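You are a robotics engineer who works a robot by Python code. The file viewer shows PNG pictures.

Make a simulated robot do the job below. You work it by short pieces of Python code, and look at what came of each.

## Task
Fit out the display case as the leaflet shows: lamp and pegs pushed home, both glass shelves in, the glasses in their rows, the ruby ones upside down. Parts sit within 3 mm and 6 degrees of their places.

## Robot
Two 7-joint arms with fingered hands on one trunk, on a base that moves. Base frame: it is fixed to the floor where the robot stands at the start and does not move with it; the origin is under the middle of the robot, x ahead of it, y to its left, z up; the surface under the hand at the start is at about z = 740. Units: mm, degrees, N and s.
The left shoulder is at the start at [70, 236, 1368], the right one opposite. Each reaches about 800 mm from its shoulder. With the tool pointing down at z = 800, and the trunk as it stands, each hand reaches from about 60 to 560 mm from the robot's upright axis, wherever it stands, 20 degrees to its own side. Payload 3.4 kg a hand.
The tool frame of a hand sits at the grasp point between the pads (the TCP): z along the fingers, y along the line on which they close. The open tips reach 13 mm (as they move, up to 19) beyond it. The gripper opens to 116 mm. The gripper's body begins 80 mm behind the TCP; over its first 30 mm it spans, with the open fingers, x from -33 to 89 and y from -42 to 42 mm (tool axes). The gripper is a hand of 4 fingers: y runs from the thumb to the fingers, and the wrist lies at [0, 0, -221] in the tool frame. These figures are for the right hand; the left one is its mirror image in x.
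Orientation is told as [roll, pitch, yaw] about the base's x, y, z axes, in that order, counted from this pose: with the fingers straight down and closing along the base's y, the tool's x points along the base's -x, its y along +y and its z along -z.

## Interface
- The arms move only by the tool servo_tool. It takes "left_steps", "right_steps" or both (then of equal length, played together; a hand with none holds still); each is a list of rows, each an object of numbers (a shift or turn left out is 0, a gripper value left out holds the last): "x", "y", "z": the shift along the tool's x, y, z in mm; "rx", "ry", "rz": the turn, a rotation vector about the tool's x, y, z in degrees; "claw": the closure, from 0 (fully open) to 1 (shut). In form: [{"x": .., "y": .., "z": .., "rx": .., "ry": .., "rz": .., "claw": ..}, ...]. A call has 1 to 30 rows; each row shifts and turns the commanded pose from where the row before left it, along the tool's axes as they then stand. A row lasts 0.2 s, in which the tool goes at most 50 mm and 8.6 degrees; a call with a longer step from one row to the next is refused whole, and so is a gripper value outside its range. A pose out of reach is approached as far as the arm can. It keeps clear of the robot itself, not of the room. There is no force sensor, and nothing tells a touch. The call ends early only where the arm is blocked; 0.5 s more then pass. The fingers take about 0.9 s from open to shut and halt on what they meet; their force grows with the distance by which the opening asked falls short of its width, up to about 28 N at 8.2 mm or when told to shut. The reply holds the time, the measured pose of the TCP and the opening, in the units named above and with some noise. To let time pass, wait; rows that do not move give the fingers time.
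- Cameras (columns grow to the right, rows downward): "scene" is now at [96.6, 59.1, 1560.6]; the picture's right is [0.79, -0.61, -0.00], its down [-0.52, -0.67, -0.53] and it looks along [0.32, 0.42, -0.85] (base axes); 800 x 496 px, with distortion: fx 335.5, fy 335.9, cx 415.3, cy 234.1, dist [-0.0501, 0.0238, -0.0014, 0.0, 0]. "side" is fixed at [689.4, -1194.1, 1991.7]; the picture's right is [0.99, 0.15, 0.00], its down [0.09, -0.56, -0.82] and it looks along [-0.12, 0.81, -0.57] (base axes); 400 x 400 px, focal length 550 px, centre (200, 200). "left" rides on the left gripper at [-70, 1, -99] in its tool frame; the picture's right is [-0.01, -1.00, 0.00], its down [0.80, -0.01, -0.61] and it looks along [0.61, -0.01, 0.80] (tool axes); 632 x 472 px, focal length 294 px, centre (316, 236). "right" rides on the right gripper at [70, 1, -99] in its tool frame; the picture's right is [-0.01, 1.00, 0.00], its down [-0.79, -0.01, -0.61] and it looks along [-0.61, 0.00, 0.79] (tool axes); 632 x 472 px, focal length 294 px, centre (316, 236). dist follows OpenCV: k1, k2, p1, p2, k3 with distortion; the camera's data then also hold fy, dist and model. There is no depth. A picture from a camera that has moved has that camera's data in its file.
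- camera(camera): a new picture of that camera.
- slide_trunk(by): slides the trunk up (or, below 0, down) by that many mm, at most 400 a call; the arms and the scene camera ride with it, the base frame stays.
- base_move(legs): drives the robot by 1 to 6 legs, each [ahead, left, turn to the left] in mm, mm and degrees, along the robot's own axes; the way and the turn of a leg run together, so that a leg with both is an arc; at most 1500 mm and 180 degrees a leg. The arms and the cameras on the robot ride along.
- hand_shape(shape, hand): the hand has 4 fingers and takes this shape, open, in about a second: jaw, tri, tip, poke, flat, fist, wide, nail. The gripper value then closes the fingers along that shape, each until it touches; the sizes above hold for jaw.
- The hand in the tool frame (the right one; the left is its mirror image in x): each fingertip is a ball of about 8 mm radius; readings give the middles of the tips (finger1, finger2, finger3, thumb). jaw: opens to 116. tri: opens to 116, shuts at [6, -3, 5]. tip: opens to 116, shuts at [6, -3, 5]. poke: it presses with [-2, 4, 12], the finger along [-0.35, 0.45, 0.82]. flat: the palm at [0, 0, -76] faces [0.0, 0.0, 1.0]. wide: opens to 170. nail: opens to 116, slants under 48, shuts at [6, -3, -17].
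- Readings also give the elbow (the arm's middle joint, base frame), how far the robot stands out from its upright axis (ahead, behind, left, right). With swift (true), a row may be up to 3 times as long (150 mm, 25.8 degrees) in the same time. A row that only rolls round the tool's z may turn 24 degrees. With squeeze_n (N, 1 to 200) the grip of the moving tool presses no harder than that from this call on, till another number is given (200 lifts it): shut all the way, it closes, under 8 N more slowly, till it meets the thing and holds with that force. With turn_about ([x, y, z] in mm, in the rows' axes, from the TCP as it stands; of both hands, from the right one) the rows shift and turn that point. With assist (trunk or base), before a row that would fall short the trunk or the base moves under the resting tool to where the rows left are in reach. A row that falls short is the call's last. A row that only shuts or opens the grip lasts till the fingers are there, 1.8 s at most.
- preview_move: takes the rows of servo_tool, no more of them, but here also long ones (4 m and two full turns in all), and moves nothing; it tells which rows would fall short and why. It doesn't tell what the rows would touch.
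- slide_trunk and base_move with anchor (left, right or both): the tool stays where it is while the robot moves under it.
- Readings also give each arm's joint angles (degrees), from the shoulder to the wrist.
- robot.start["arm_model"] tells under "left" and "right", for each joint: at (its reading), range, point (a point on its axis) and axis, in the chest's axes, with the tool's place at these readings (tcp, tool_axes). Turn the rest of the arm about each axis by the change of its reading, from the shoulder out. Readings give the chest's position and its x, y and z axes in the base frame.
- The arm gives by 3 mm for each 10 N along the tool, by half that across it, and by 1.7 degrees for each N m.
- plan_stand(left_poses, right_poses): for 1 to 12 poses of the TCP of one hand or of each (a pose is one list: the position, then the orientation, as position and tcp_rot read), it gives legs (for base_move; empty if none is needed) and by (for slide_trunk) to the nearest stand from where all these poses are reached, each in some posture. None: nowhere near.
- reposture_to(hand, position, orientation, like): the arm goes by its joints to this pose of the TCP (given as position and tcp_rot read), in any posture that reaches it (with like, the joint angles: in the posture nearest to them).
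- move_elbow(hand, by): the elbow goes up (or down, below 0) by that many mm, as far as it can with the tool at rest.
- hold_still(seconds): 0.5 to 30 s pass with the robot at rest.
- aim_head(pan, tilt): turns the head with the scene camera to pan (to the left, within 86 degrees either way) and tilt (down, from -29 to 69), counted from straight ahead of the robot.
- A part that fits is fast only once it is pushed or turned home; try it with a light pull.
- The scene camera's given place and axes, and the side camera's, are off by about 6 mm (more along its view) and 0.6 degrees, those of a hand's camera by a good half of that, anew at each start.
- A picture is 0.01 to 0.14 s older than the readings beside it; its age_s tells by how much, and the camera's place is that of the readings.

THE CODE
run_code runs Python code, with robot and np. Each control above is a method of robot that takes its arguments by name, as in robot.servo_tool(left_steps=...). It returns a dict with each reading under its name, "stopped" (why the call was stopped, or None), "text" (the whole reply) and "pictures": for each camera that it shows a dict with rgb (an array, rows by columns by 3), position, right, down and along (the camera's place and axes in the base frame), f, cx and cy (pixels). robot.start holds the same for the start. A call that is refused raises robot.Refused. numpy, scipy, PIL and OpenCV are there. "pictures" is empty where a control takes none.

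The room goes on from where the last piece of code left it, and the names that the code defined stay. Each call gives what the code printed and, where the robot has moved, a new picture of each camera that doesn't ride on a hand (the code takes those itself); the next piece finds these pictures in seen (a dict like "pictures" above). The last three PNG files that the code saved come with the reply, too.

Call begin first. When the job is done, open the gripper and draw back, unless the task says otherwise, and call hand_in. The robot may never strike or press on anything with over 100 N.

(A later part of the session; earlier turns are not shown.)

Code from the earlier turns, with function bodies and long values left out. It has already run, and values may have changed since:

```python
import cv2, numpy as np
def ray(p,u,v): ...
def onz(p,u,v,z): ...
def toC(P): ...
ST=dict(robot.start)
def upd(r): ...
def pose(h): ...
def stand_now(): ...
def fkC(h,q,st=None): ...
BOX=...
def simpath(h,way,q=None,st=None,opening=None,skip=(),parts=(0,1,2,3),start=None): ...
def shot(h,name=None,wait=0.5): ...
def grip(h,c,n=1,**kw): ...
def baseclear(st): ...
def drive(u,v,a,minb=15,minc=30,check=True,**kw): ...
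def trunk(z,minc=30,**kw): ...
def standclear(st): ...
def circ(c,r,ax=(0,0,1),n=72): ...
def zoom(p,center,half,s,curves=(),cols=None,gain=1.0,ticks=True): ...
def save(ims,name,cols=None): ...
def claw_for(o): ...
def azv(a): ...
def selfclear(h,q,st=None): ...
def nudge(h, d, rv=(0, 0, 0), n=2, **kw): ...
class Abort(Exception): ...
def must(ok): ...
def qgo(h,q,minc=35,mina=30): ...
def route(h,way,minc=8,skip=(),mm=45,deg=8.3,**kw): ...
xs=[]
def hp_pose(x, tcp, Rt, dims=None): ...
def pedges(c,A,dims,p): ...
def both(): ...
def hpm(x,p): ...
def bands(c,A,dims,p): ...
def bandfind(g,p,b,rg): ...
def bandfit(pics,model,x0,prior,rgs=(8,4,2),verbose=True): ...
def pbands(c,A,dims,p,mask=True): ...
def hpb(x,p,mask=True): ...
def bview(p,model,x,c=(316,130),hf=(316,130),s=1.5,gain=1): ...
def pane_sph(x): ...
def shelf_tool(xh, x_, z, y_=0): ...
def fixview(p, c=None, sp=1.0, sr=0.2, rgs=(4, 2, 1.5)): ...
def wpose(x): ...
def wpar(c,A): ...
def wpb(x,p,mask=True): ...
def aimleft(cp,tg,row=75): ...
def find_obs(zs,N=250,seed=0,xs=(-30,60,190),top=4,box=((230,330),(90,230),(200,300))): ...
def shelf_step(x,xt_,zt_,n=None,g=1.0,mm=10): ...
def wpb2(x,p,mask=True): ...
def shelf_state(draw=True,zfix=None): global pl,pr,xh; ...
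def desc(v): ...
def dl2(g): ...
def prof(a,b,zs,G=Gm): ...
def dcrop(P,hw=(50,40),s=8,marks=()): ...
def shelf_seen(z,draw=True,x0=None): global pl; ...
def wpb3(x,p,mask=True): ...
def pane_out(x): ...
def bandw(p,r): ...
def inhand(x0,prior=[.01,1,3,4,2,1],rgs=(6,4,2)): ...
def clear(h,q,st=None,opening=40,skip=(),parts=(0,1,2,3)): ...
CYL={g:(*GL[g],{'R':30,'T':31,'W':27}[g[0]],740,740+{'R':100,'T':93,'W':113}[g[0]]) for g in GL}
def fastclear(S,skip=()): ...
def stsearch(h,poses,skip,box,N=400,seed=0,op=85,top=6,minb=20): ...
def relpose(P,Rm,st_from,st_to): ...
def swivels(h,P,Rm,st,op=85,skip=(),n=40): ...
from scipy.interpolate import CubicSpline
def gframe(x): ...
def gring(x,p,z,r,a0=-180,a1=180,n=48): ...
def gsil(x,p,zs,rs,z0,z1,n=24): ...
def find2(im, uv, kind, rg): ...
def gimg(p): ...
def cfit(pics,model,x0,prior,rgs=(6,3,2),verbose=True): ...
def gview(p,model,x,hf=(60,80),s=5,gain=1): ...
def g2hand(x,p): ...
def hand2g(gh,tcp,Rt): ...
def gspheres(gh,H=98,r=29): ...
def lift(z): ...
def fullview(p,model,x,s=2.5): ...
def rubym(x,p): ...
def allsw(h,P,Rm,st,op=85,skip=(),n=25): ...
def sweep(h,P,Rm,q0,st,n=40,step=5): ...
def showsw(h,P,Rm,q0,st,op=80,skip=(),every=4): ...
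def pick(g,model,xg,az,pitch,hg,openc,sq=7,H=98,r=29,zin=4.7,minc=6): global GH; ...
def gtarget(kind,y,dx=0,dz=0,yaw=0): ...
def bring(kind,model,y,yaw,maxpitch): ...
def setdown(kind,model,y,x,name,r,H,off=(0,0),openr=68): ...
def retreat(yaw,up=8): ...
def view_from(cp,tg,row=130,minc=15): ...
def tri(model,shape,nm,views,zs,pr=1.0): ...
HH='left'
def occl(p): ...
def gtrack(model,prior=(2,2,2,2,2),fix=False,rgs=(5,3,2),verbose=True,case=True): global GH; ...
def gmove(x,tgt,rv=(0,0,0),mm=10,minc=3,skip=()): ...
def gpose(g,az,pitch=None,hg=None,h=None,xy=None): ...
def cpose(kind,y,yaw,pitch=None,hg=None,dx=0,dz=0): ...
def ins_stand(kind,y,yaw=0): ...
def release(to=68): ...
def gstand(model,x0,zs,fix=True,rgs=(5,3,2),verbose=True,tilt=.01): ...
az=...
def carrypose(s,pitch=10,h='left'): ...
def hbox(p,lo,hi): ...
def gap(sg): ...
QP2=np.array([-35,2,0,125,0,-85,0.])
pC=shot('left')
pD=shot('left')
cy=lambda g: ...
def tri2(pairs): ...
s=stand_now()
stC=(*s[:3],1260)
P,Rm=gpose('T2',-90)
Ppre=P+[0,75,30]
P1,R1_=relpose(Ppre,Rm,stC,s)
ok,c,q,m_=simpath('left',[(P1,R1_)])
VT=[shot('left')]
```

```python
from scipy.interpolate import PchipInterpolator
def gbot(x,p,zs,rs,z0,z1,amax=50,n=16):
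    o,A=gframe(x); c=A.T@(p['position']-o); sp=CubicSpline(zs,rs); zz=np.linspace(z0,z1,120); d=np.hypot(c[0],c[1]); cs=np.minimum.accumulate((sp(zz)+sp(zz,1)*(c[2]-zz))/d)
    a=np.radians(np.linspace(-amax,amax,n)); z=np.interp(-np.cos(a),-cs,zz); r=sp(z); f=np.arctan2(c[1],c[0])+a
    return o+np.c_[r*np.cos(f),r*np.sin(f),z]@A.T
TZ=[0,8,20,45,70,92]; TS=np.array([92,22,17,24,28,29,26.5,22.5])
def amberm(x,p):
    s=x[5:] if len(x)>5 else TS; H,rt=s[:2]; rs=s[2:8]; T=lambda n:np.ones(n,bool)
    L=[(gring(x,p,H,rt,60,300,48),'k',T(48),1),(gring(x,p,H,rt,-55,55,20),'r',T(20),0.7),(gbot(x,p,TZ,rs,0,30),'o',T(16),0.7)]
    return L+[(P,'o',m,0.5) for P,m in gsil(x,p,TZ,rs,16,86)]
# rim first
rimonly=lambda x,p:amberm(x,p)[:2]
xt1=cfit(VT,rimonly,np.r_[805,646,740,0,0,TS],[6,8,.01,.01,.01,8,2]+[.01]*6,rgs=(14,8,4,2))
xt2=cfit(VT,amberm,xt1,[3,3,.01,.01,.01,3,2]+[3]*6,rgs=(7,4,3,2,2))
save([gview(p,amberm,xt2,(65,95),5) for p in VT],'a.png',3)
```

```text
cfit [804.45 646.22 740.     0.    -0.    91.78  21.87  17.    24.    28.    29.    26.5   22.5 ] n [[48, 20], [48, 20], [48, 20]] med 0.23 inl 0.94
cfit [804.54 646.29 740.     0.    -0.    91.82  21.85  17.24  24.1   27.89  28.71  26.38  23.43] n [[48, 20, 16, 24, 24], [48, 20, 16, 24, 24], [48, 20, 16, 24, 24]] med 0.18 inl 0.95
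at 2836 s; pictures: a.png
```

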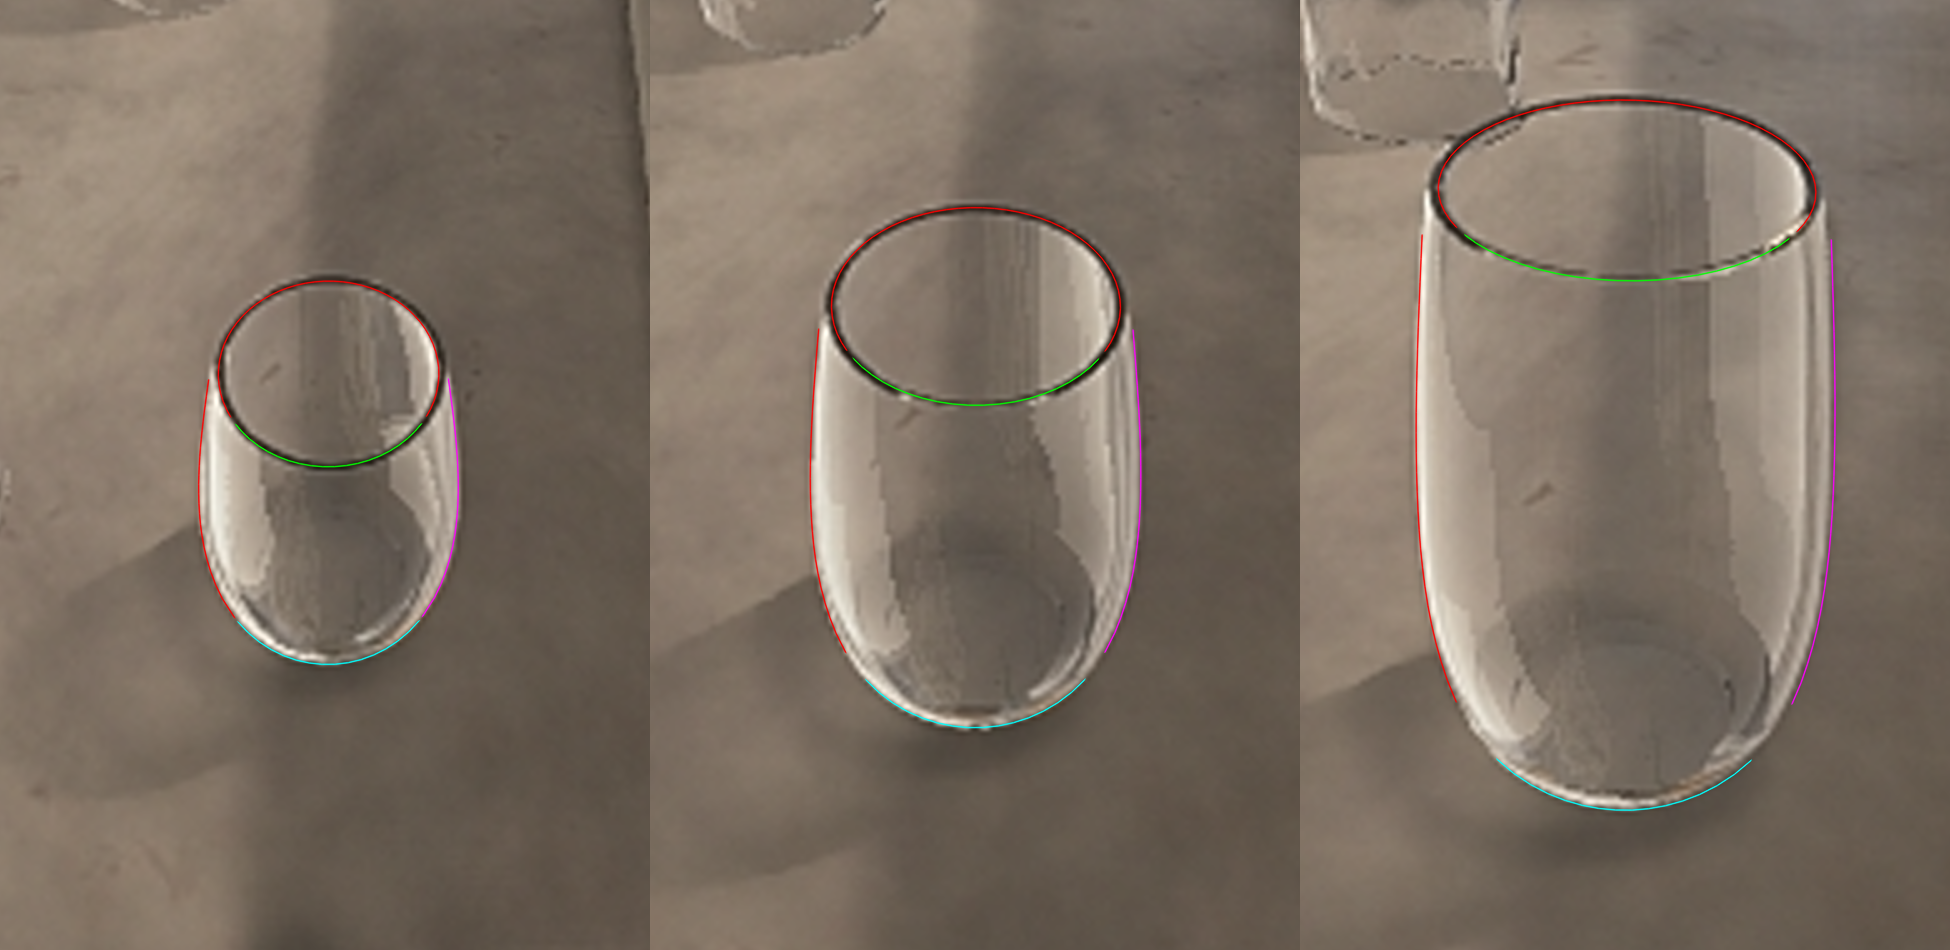

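```python
TS=xt2[5:].copy(); CYL['T2']=(*xt2[:2],29,740,833)
x=pick('T2',amberm,xt2[:5],-90,11,50,66,H=92)
```

```text
left at [804.44 650.1  791.6 ] err [ 0.1   0.61 -0.74] [-0.1   0.1   0.21] open 80.5
glass [803.79 645.99 739.74] q [  0.86 132.  ] err in tool [ 0.45 -0.06  0.84]
45.9 [[-19.4, 30.4, 4.3], [18.9, 33.2, 4.9], [19.6, -33.3, 4.9], [-19.0, -29.4, 5.0]]
glass [803.94 646.11 739.78] tilt [-0.11  0.05] q [  0.88 113.  ] | hand [49.72 -0.1  14.97] -11.2 45.9 | fix None
glass [804.85 646.66 748.39] tilt [-0.12  0.13] q [  0.89 113.  ] | hand [49.78 -0.14 15.01] -11.2 45.9 | fix None
at 2845 s; pictures: scene, side, a.png
```

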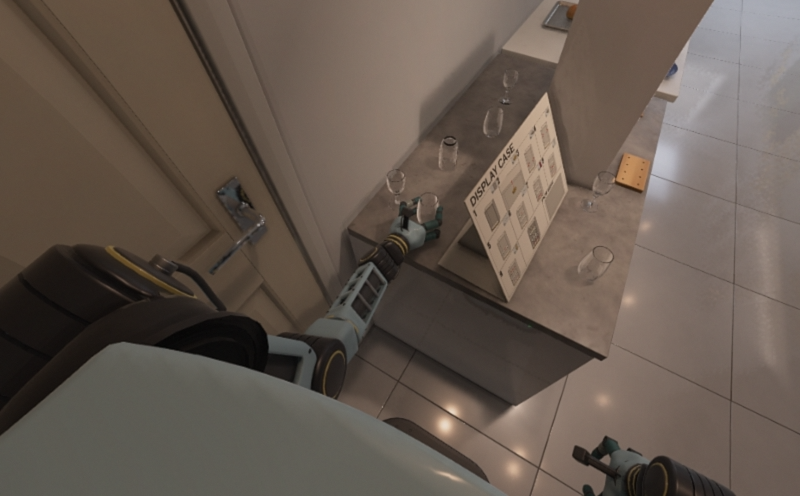

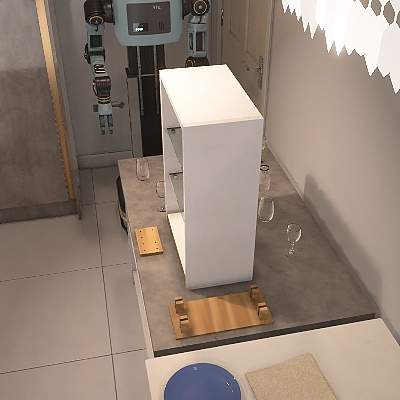

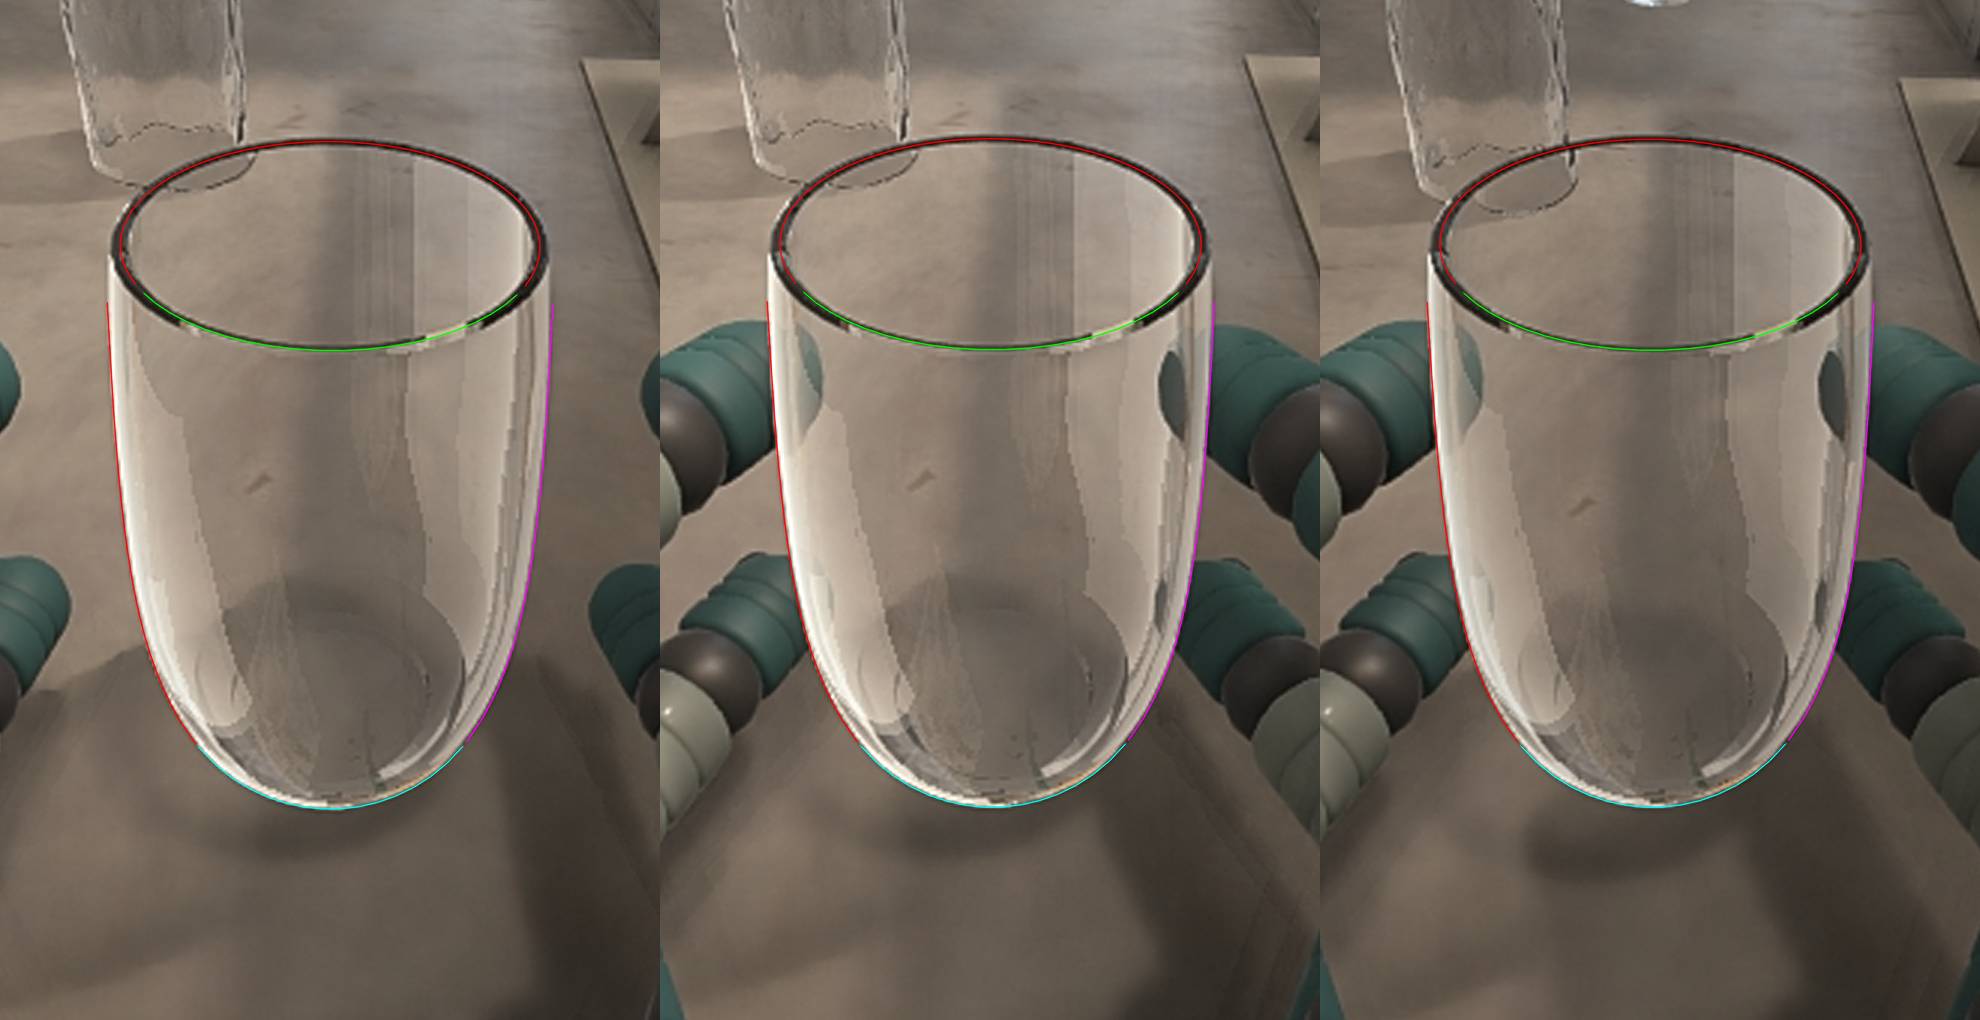

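```python
lift(1320); must(drive(519,1520,-90,minc=20)); must(drive(519,1520,-122,minc=25)); must(drive(519,1385,-122,minc=20))
x,p=gtrack(amberm,case=False); print(standclear(stand_now()))
save([zoom(p,(316,200),(316,200),2.3,[circ((*x[:2],740),28)])],'a.png')
print('T1',end=' '); xT1=cfit([p],amberm,[395,580,740,0,0],[15,15,.01,.01,.01],rgs=(14,8,4,2))
```

```text
chest 1317.5 None
base [ 521.56 1504.32  -91.  ]
base [ 520.29 1518.93 -122.1 ]
base [ 516.33 1386.32 -121.9 ]
glass [435.81 719.13 797.97] tilt [-0.32  0.05] q [  0.88 104.  ] | hand [49.83  0.09 15.78] -11.4 45.7 | fix None
((141, 'cab'), (29.6, 'leaf1', 2))
T1 cfit [391.11 583.11 740.    -0.     0.  ] n [[46, 16, 11, 23, 8]] med 0.29 inl 0.65
at 2853 s; pictures: scene, side, a.png
```

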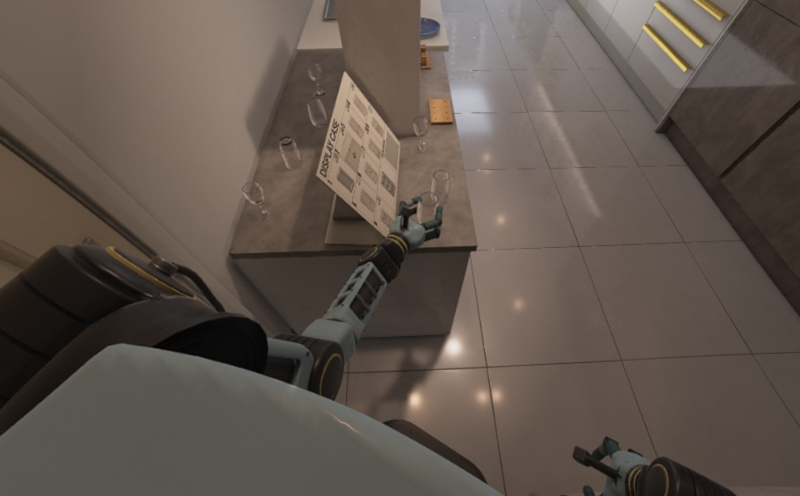

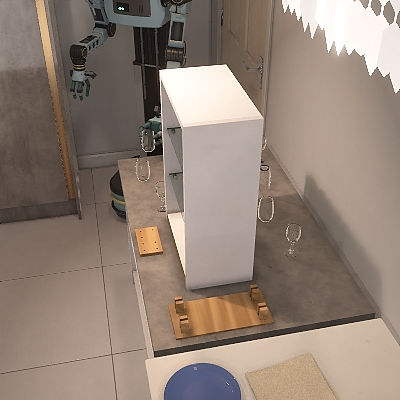

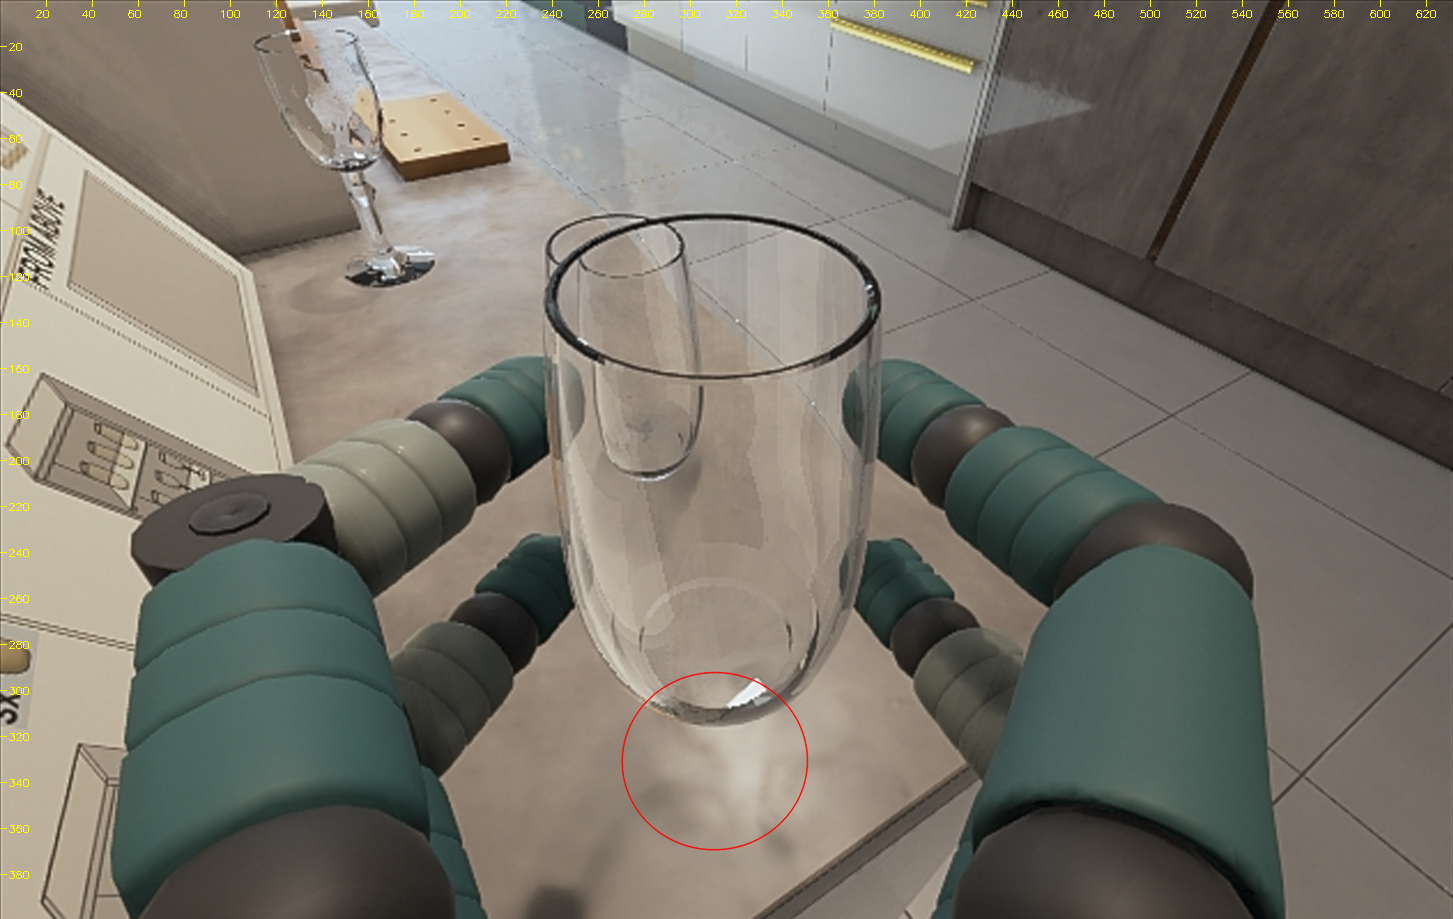

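```python
CYL['T1']=(*xT1[:2],30,740,833); CYL['W1']=(*onz(p,169,115,742)[:2],28,740,853); print(CYL['W1'])
def putdown(model,x,xy,z0,name,r,H,openr=72):
    print(gmove(x,np.r_[xy,z0+4],skip=('counter',),minc=8)); x,p=gtrack(model,case=False,rgs=(3,2))
    nudge(HH,[0,0,z0-1.5-x[2]],n=4); x,p=gtrack(model,case=False,rgs=(3,2))
    if x[2]>z0+1 or x[2]<z0-1.2:
        z=x[2]; nudge(HH,[0,0,-2],n=2); x,p=gtrack(model,case=False,rgs=(3,2))
        if z-x[2]>1.2: print('still descending'); raise Abort()
    print('open',release(openr)); CYL[name]=(*x[:2],r,740,740+H); return x
x=putdown(amberm,x,(415,715),739.8,'T2',29,93)
nudge('left',-azv(-122)*75+[0,0,10],n=8); xs,p=gstand(amberm,x,740,fix=False); print(xs); CYL['T2']=(*xs[:2],29,740,833)
save([gview(p,amberm,xs,(130,130),3)],'a.png')
```

```text
(np.float64(439.4193151204712), np.float64(356.7797734315402), 28, 740, 853)
NOT MOVED False (18.2, 'leaf0', 3)
Traceback (most recent call last):
  File "code449", line 9, in <module>
    x=putdown(amberm,x,(415,715),739.8,'T2',29,93)
  File "code449", line 3, in putdown
    print(gmove(x,np.r_[xy,z0+4],skip=('counter',),minc=8)); x,p=gtrack(model,case=False,rgs=(3,2))
          ~~~~~^^^^^^^^^^^^^^^^^^^^^^^^^^^^^^^^^^^^^^^^^^^
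  File "code436", line 16, in gmove
    if not ok or c[0]<minc: print('NOT MOVED',ok,c); raise Abort()
                                                     ^^^^^^^^^^^^^
Abort
at 2853 s; pictures: none, as the robot has not moved
```

```python
lift(1275); x,p=gtrack(amberm,case=False)
x=putdown(amberm,x,(415,715),739.8,'T2',29,93)
nudge('left',-azv(-122)*75+[0,0,10],n=8); xs,p=gstand(amberm,x,740,fix=False); print(xs); CYL['T2']=(*xs[:2],29,740,833)
save([gview(p,amberm,xs,(130,130),3)],'a.png')
```

```text
chest 1276.4 None
glass [435.13 720.18 755.44] tilt [ 0.03 -0.32] q [  0.91 107.  ] | hand [49.89  0.27 15.25] -10.9 46.0 | fix None
(19.0, 'leaf0', 2)
glass [414.12 715.07 743.57] tilt [ 0.06 -0.33] q [  0.9 107. ] | hand [49.91  0.34 15.25] -10.9 46.0 | fix None
glass [415.46 715.04 738.96] tilt [-0.03 -0.35] q [  0.88 109.  ] | hand [49.74  0.34 15.2 ] -11.0 46.0 | fix None
open 73.1
stands [-24.9  620.77 739.19] q [  0.89 124.  ] | fix None cam [500. 854. 885.]
[415.35 714.9  739.19  -0.    -0.  ]
at 2863 s; pictures: scene, side, a.png
```

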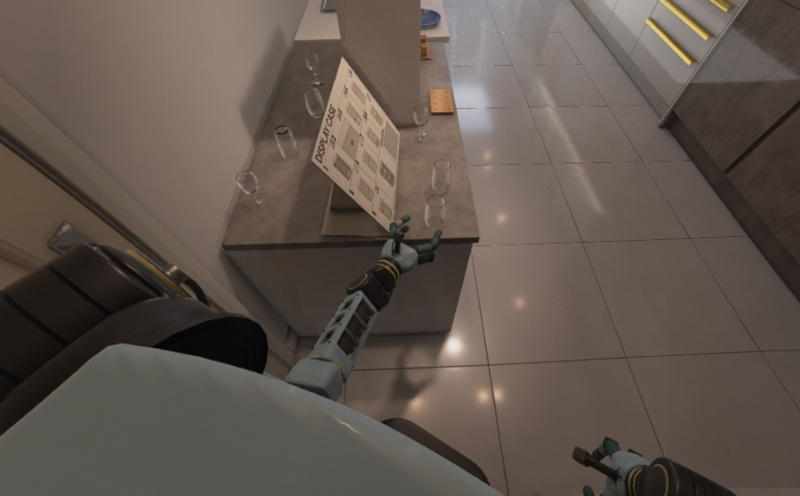

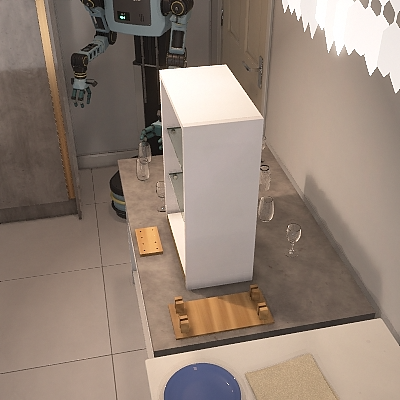

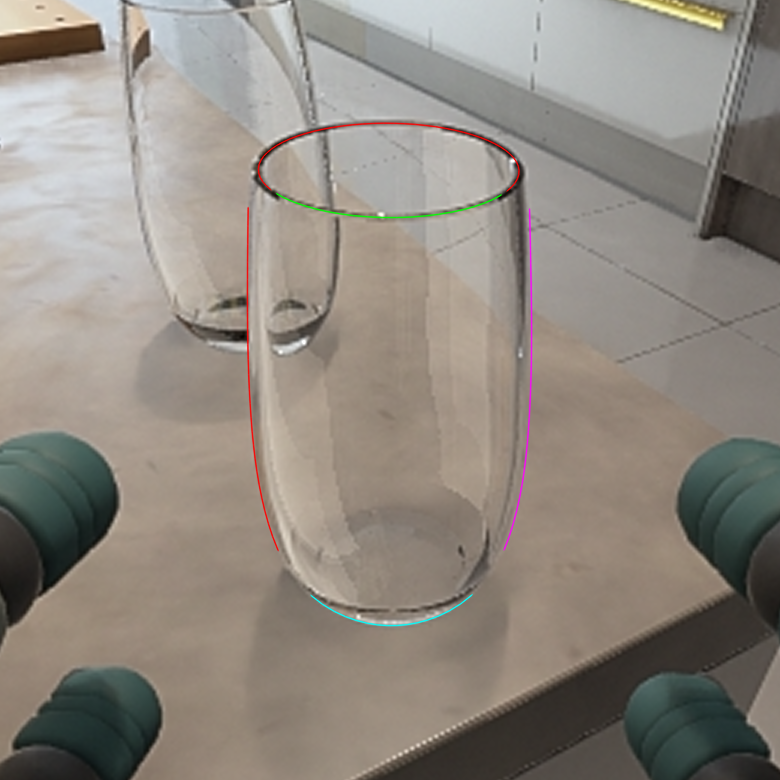

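```python
grip('left',claw_for(80)); must(drive(535,1450,-122,minc=15)); lift(1400); must(drive(545,1450,-90,minc=25))
stD=(552,1080,-90,1190); az=-70; P,Rm=gpose('R1',az); Ppre=P-azv(az)*70+[0,0,30]; s=stand_now(); P1,R1_=relpose(Ppre,Rm,stD,s)
ok,c,q,m_=simpath('left',[(P1,R1_)]); print(ok,c,np.round(q),m_); print(clear('left',q,stD,80),simpath('left',[(P,Rm)],q=q,st=stD,start=(Ppre,Rm),skip=('R1','counter')),baseclear(stD),clear('right',QP2,stD,40))
o=showsw('left',Ppre,Rm,q,stD,every=3)
```

```text
NOT DRIVEN (142, 'cab') (3.3, 'leaf0', 3)
Traceback (most recent call last):
  File "code451", line 1, in <module>
    grip('left',claw_for(80)); must(drive(535,1450,-122,minc=15)); lift(1400); must(drive(545,1450,-90,minc=25))
                               ~~~~^^^^^^^^^^^^^^^^^^^^^^^^^^^^^^
  File "code97", line 4, in must
    if not ok: raise Abort('step not done')
               ^^^^^^^^^^^^^^^^^^^^^^^^^^^^
Abort: step not done
at 2863 s; pictures: scene, side
```

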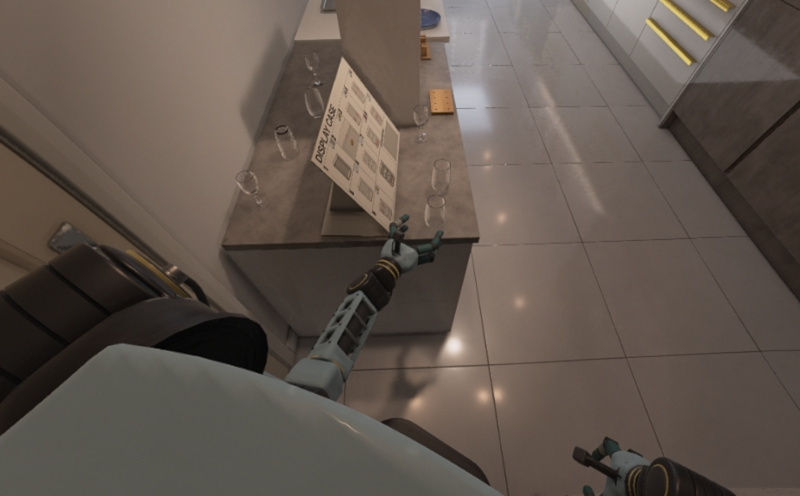

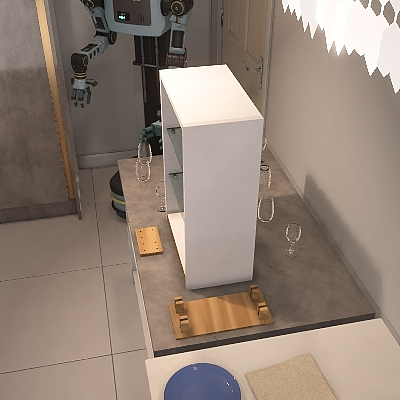

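```python
print(clear('left',ST['left_joint angles'],None,80)); nudge('left',[-8,55,15],n=5); print(clear('left',ST['left_joint angles'],None,80))
must(drive(530,1450,-122,minc=20)); lift(1400); must(drive(545,1450,-90,minc=25))
stD=(552,1080,-90,1190); az=-70; P,Rm=gpose('R1',az); Ppre=P-azv(az)*70+[0,0,30]; s=stand_now(); P1,R1_=relpose(Ppre,Rm,stD,s)
ok,c,q,m_=simpath('left',[(P1,R1_)]); print(ok,c,np.round(q),m_); print(clear('left',q,stD,80),simpath('left',[(P,Rm)],q=q,st=stD,start=(Ppre,Rm),skip=('R1','counter')),baseclear(stD),clear('right',QP2,stD,40))
o=showsw('left',Ppre,Rm,q,stD,every=3)
```

```text
(1.1, 'leaf0', 3)
(44.8, 'leaf0', 3)
base [ 530.84 1449.28 -122.1 ]
chest 1398.9 None
base [ 541.99 1447.92  -90.2 ]
False (12.7, 'handle', 3) [  5. -22.  25.  85. 131.  -1. -68.] 1.0
(18.1, 'W2', 2) (np.False_, (14.2, 'leaf4', 1), array([ 24.36, -20.94,  39.82,  58.29, 146.13, -10.68, -89.48]), 1.0) (45, 'counter') (-5.0, 'counter', 3)
at 2871 s; pictures: scene, side
```

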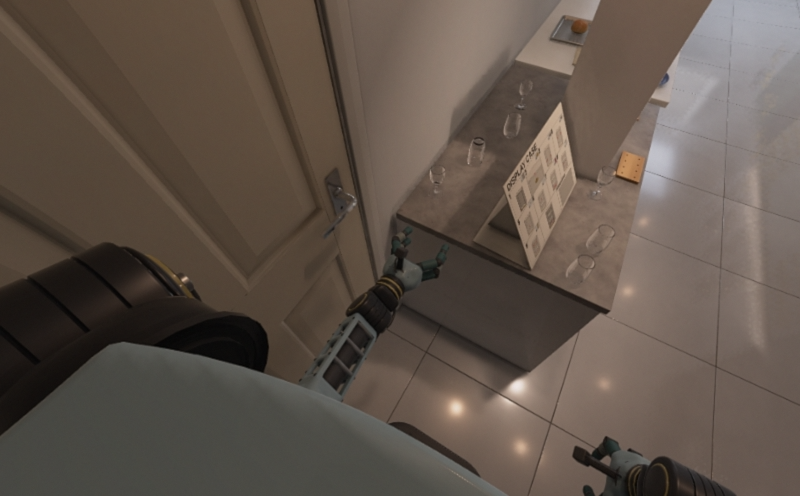

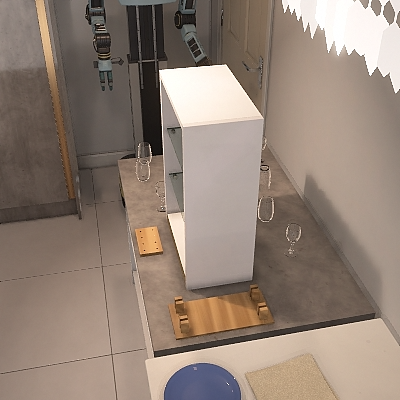

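```python
must(drive(500,1450,-90,minc=25))
QP3=np.array([-30,3,0,132,0,18,0.]); print(fkC('right',QP3)[0],selfclear('right',QP3),clear('right',QP3,stD,40))
must(qgo('right',QP3,minc=25))
for stD in((552,1080,-90,1190),(560,1110,-100,1200)):
    print(stD,baseclear(stD),clear('right',ST['right_joint angles'],stD,40)); o=showsw('left',Ppre,Rm,[10,15,-15,75,90,25,30],stD,every=3)
```

```text
base [ 500.1  1449.79  -90.2 ]
[ 267.06  997.63 1294.56] 67.59592220413144 (132.2, 'T2', 1)
  q [-31.   3.   0. 131.  -0.  -3.   1.] f 0.8
  q [-30.   3.   1. 132.  -0.  18.   1.] f 1
(552, 1080, -90, 1190) (45, 'counter') (135.3, 'T2', 1)
    [  62.   39. -115.   85.  157.   76.   41.] 7 (-20.8, 'handle', 0) [ 939.  812. 1074.]
    [ 51.  42. -98.  85. 149.  72.  33.] 15 (-41.1, 'handle', 0) [ 948.  840. 1046.]
    [ 38.  42. -81.  85. 142.  68.  26.] 22 (-48.7, 'handle', 0) [ 948.  867. 1019.]
    [ 27.  39. -64.  85. 134.  62.  19.] 30 (-61.3, 'handle', 0) [939. 895. 991.]
    [ 16.  33. -48.  85. 127.  55.  12.] 37 (-59.4, 'handle', 0) [918. 924. 965.]
    [  8.  24. -32.  85. 119.  46.   5.] 45 (-26.6, 'handle', 0) [886. 950. 941.]
    [  2.  13. -18.  85. 111.  36.  -3.] 36 (18.9, 'handle', 0) [840. 971. 923.]
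    [ -0.   0.  -5.  85. 103.  25.  -9.] 23 (36.6, 'leafrib2', 1) [787. 982. 917.]
    [  0. -12.   8.  85.  94.  13. -15.] 11 (30.8, 'leafrib2', 1) [733. 980. 923.]
(560, 1110, -100, 1200) (54, 'counter') (200.1, 'T2', 1)
    [  62.   47. -117.   85.  159.   78.   47.] 5 (-8.5, 'wall', 0) [ 928.  795. 1092.]
    [  50.   49. -100.   85.  152.   75.   39.] 12 (-22.6, 'handle', 0) [ 940.  820. 1068.]
    [ 37.  49. -82.  85. 145.  71.  33.] 19 (-38.8, 'handle', 0) [ 945.  845. 1045.]
    [ 25.  47. -65.  85. 138.  66.  26.] 26 (-42.7, 'handle', 0) [ 942.  871. 1020.]
    [ 14.  42. -48.  85. 131.  60.  20.] 33 (-65.5, 'handle', 0) [931. 899. 994.]
    [  6.  33. -31.  85. 123.  52.  13.] 41 (-48.8, 'handle', 0) [908. 929. 968.]
    [  0.  23. -17.  85. 115.  43.   5.] 46 (-11.8, 'handle', 0) [871. 955. 945.]
    [ -2.  10.  -3.  85. 107.  32.  -1.] 33 (36.8, 'handle', 0) [822. 974. 930.]
    [-2. -3.  9. 85. 98. 21. -7.] 20 (35.0, 'leafrib2', 1) [768. 981. 926.]
    [  2. -14.  22.  85.  86.  10.  -8.] 9 (29.8, 'leafrib2', 1) [718. 975. 934.]
at 2877 s; pictures: scene, side
```

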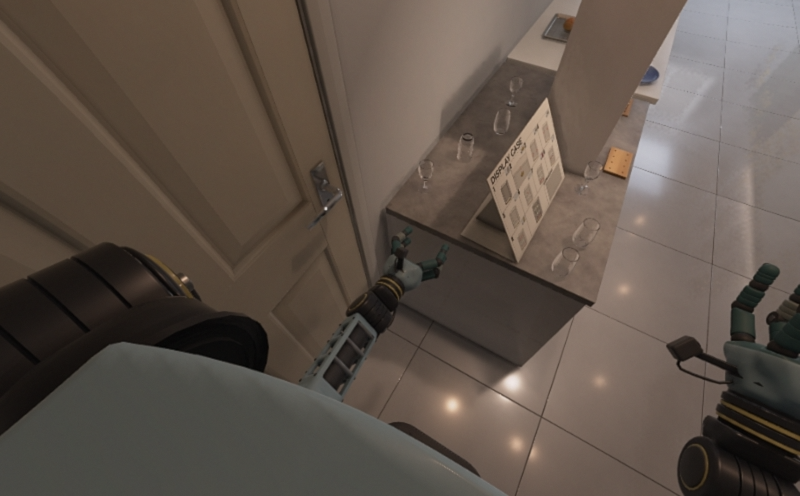

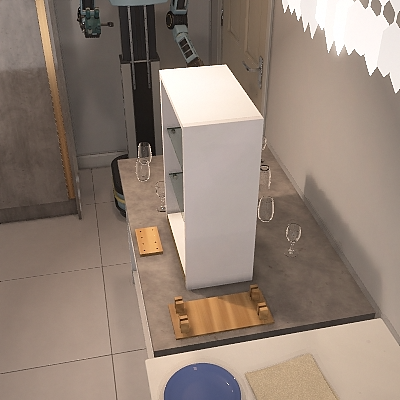

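```python
stD=(560,1100,-90,1190); az=-70; P,Rm=gpose('R1',az); Ppre=P-azv(az)*30+[0,0,10]
o=showsw('left',Ppre,Rm,[18,0,0,62,90,22,0],stD,every=3,skip=('R1',)); qpre=min(o,key=lambda q:abs(fkC('left',q,stD)[2][3][0]-803)); print(np.round(qpre),clear('left',qpre,stD,80,('R1','counter')))
trunk(1433); must(qgo('left',qpre,minc=25)); print(pose('left')[0],toC(ST['left_elbow']),standclear(stand_now()))
```

```text
[  61.   29. -114.   64.  159.   65.   45.] 5 (-10.1, 'handle', 0) [ 906.  816. 1058.]
    [ 51.  31. -97.  64. 149.  62.  37.] 15 (-23.0, 'handle', 0) [ 914.  838. 1033.]
    [ 41.  31. -79.  64. 139.  57.  30.] 25 (-24.8, 'handle', 0) [ 913.  861. 1008.]
    [ 32.  28. -61.  64. 130.  52.  23.] 34 (-38.1, 'handle', 0) [903. 883. 984.]
    [ 24.  23. -44.  64. 120.  45.  17.] 44 (-23.6, 'handle', 0) [883. 904. 962.]
    [ 18.  15. -28.  64. 109.  37.  11.] 38 (6.0, 'handle', 0) [853. 922. 944.]
    [ 15.   6. -12.  64.  97.  28.   8.] 29 (38.5, 'leafrib2', 1) [816. 933. 934.]
    [14. -4.  2. 64. 82. 20.  8.] 19 (33.4, 'leafrib2', 1) [779. 936. 932.]
    [ 15. -11.  13.  64.  65.  14.  14.] 12 (29.7, 'leafrib2', 1) [750. 933. 937.]
    [ 16. -15.  20.  64.  46.  10.  26.] 8 (27.6, 'leafrib2', 1) [733. 930. 942.]
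    [ 17. -18.  25.  64.  28.   8.  40.] 5 (26.3, 'leafrib2', 1) [722. 926. 946.]
[14.  2. -7. 64. 92. 25.  7.] (30.3, 'leafrib2', 1)
chest 1432.1
  q [14.  2. -7. 64. 91. 25.  8.] f 1
[ 790.25  787.29 1043.7 ] [ 744.75 1285.39 1175.1 ] ((195, 'cab'), (52.2, 'leaf4', 3))
at 2880 s; pictures: scene, side
```

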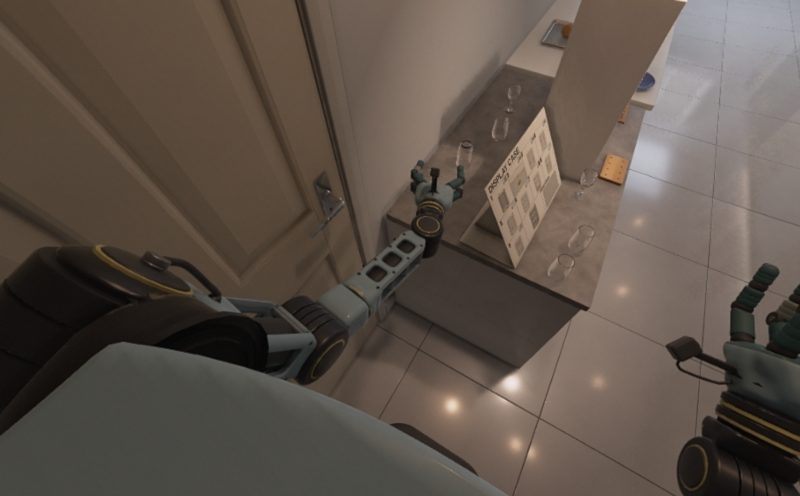

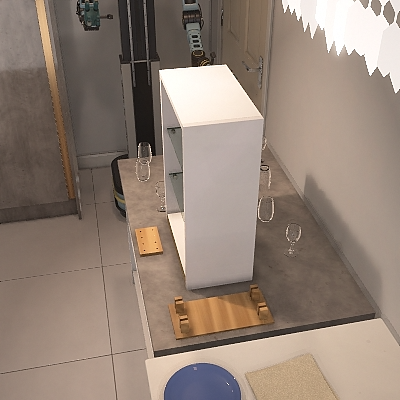

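```python
must(drive(555,1400,-90,minc=25)); must(drive(558,1200,-90,minc=25)); must(drive(560,1110,-90,minc=25)); print(pose('left')[0])
trunk(1310,minc=25); pE=shot('left'); xg=cfit([pE],rubym,[863,408,742,0,0],[10,10,.5,.01,.01],rgs=(12,6,3,2)); print(pose('left')[0],standclear(stand_now()))
save([zoom(pE,(316,200),(316,200),2.5,[c[0] for c in rubym(xg,pE)])],'a.png')
```

```text
base [ 557.85 1403.11  -90.  ]
base [ 556.25 1199.91  -90.3 ]
base [ 561.44 1112.3   -90.3 ]
[ 845.38  448.96 1045.1 ]
chest 1309.8
cfit [866.37 411.03 735.24  -0.    -0.  ] n [[11, 12, 7, 7, 17, 23, 24]] med 0.39 inl 0.81
[846.97 447.5  920.7 ] ((77, 'counter'), (34.5, 'leaf4', 1))
at 2889 s; pictures: scene, side, a.png
```

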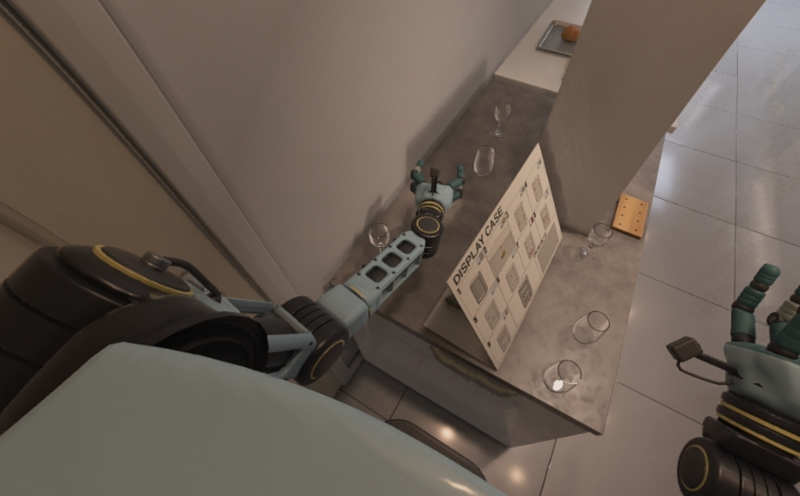

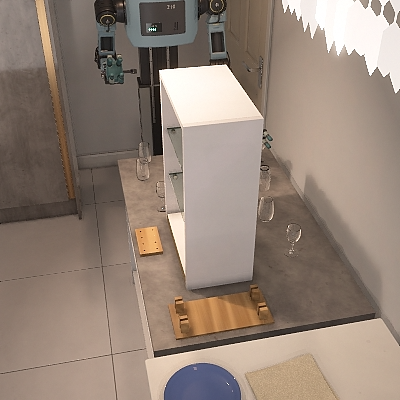

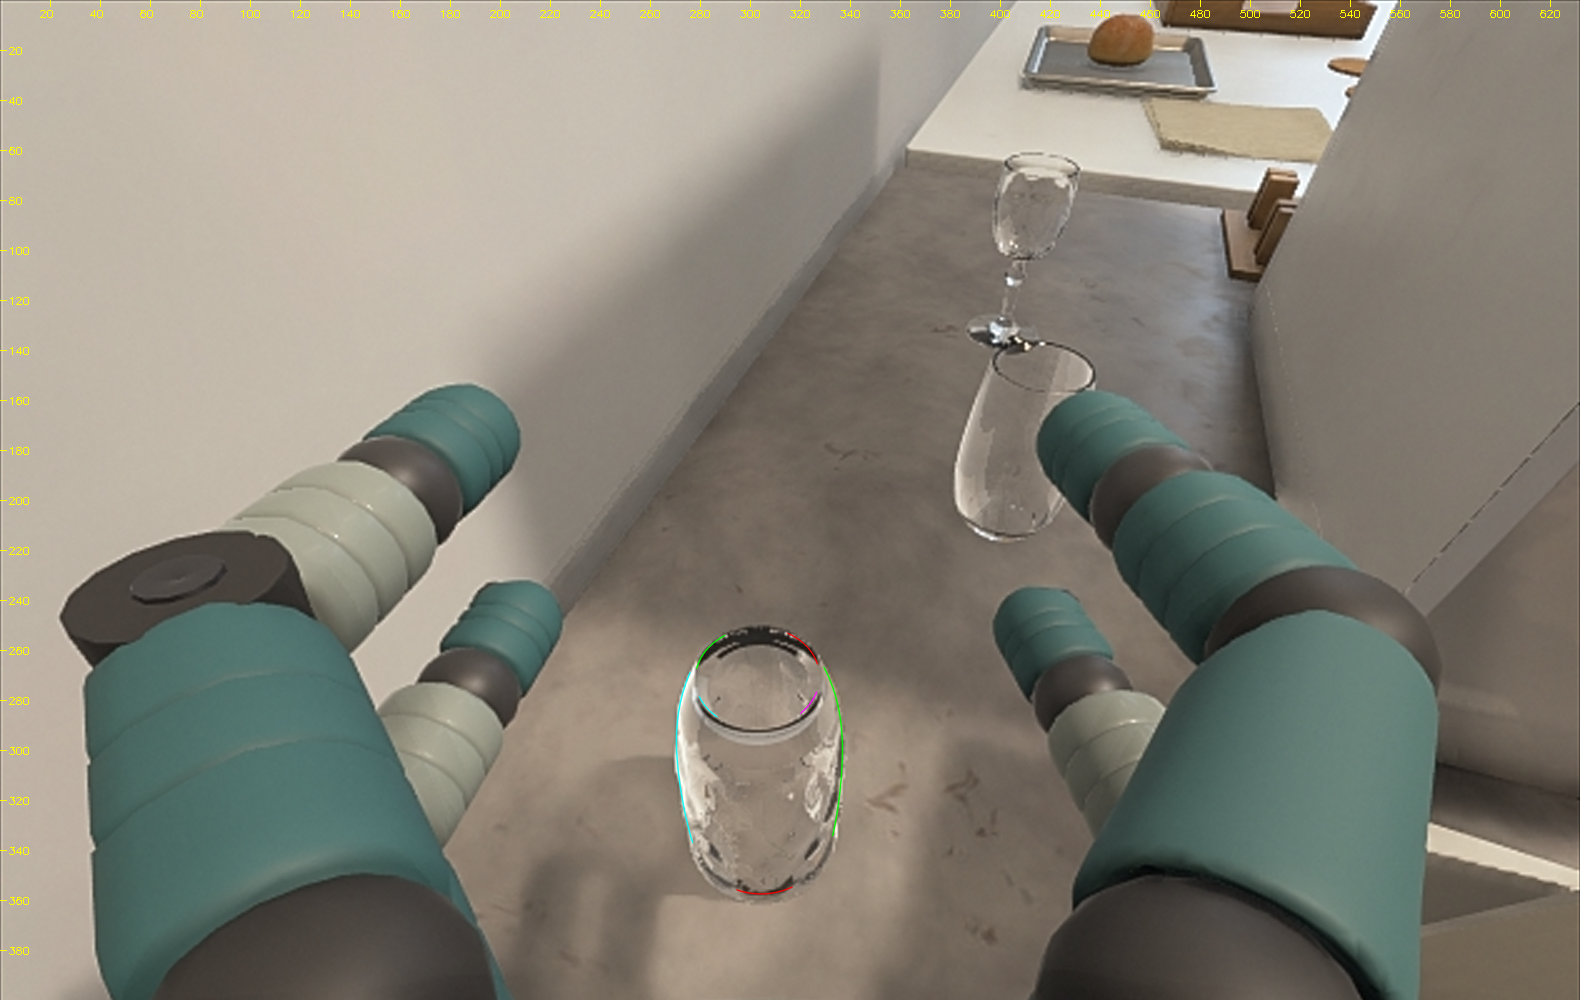

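```python
xg=cfit([pE],rubym,[864,416,741.9,0,0],[10,10,.01,.01,.01],rgs=(5,3,2)); CYL['R1']=(*xg[:2],28.5,740,839)
trunk(1250,minc=14); pF=shot('left'); xg=cfit([pF],rubym,xg,[5,5,.01,.01,.01],rgs=(4,3,2)); CYL['R1']=(*xg[:2],28.5,740,839); print(pose('left')[0],standclear(stand_now()))
trunk(1196,minc=14); pG=shot('left'); xg=cfit([pG],rubym,xg,[5,5,.01,.01,.01],rgs=(4,3,2)); print(pose('left')[0],standclear(stand_now()),toC(ST['left_elbow']))
P,Rm=gpose('R1',-70,xy=xg[:2]); print(simpath('left',[(P,Rm)],skip=('R1','counter')))
save([gview(k,rubym,xg,(110,130),3) for k in(pE,pF,pG)],'a.png',3)
```

```text
cfit [864.06 415.86 741.9   -0.    -0.  ] n [[9, 12, 7, 7, 2, 23, 24]] med 0.3 inl 0.87
chest 1250.2
cfit [863.37 416.08 741.9    0.    -0.  ] n [[12, 12, 8, 8, 12, 23, 24]] med 0.16 inl 0.93
[845.75 447.96 861.2 ] ((77, 'counter'), (18.6, 'R1', 3))
chest 1196.1
cfit [862.44 415.98 741.9   -0.    -0.  ] n [[10, 11, 0, 0, 18, 20, 24]] med 0.38 inl 0.83
[845.73 448.18 806.3 ] ((77, 'counter'), (15.7, 'R1', 3)) [800.62 943.68 939.9 ]
(True, (39.3, 'leafrib2', 1), array([ 24.93,   4.45, -12.12,  46.05,  82.2 ,  27.11,  24.4 ]), 27.44640035443165)
at 2893 s; pictures: scene, side, a.png
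```

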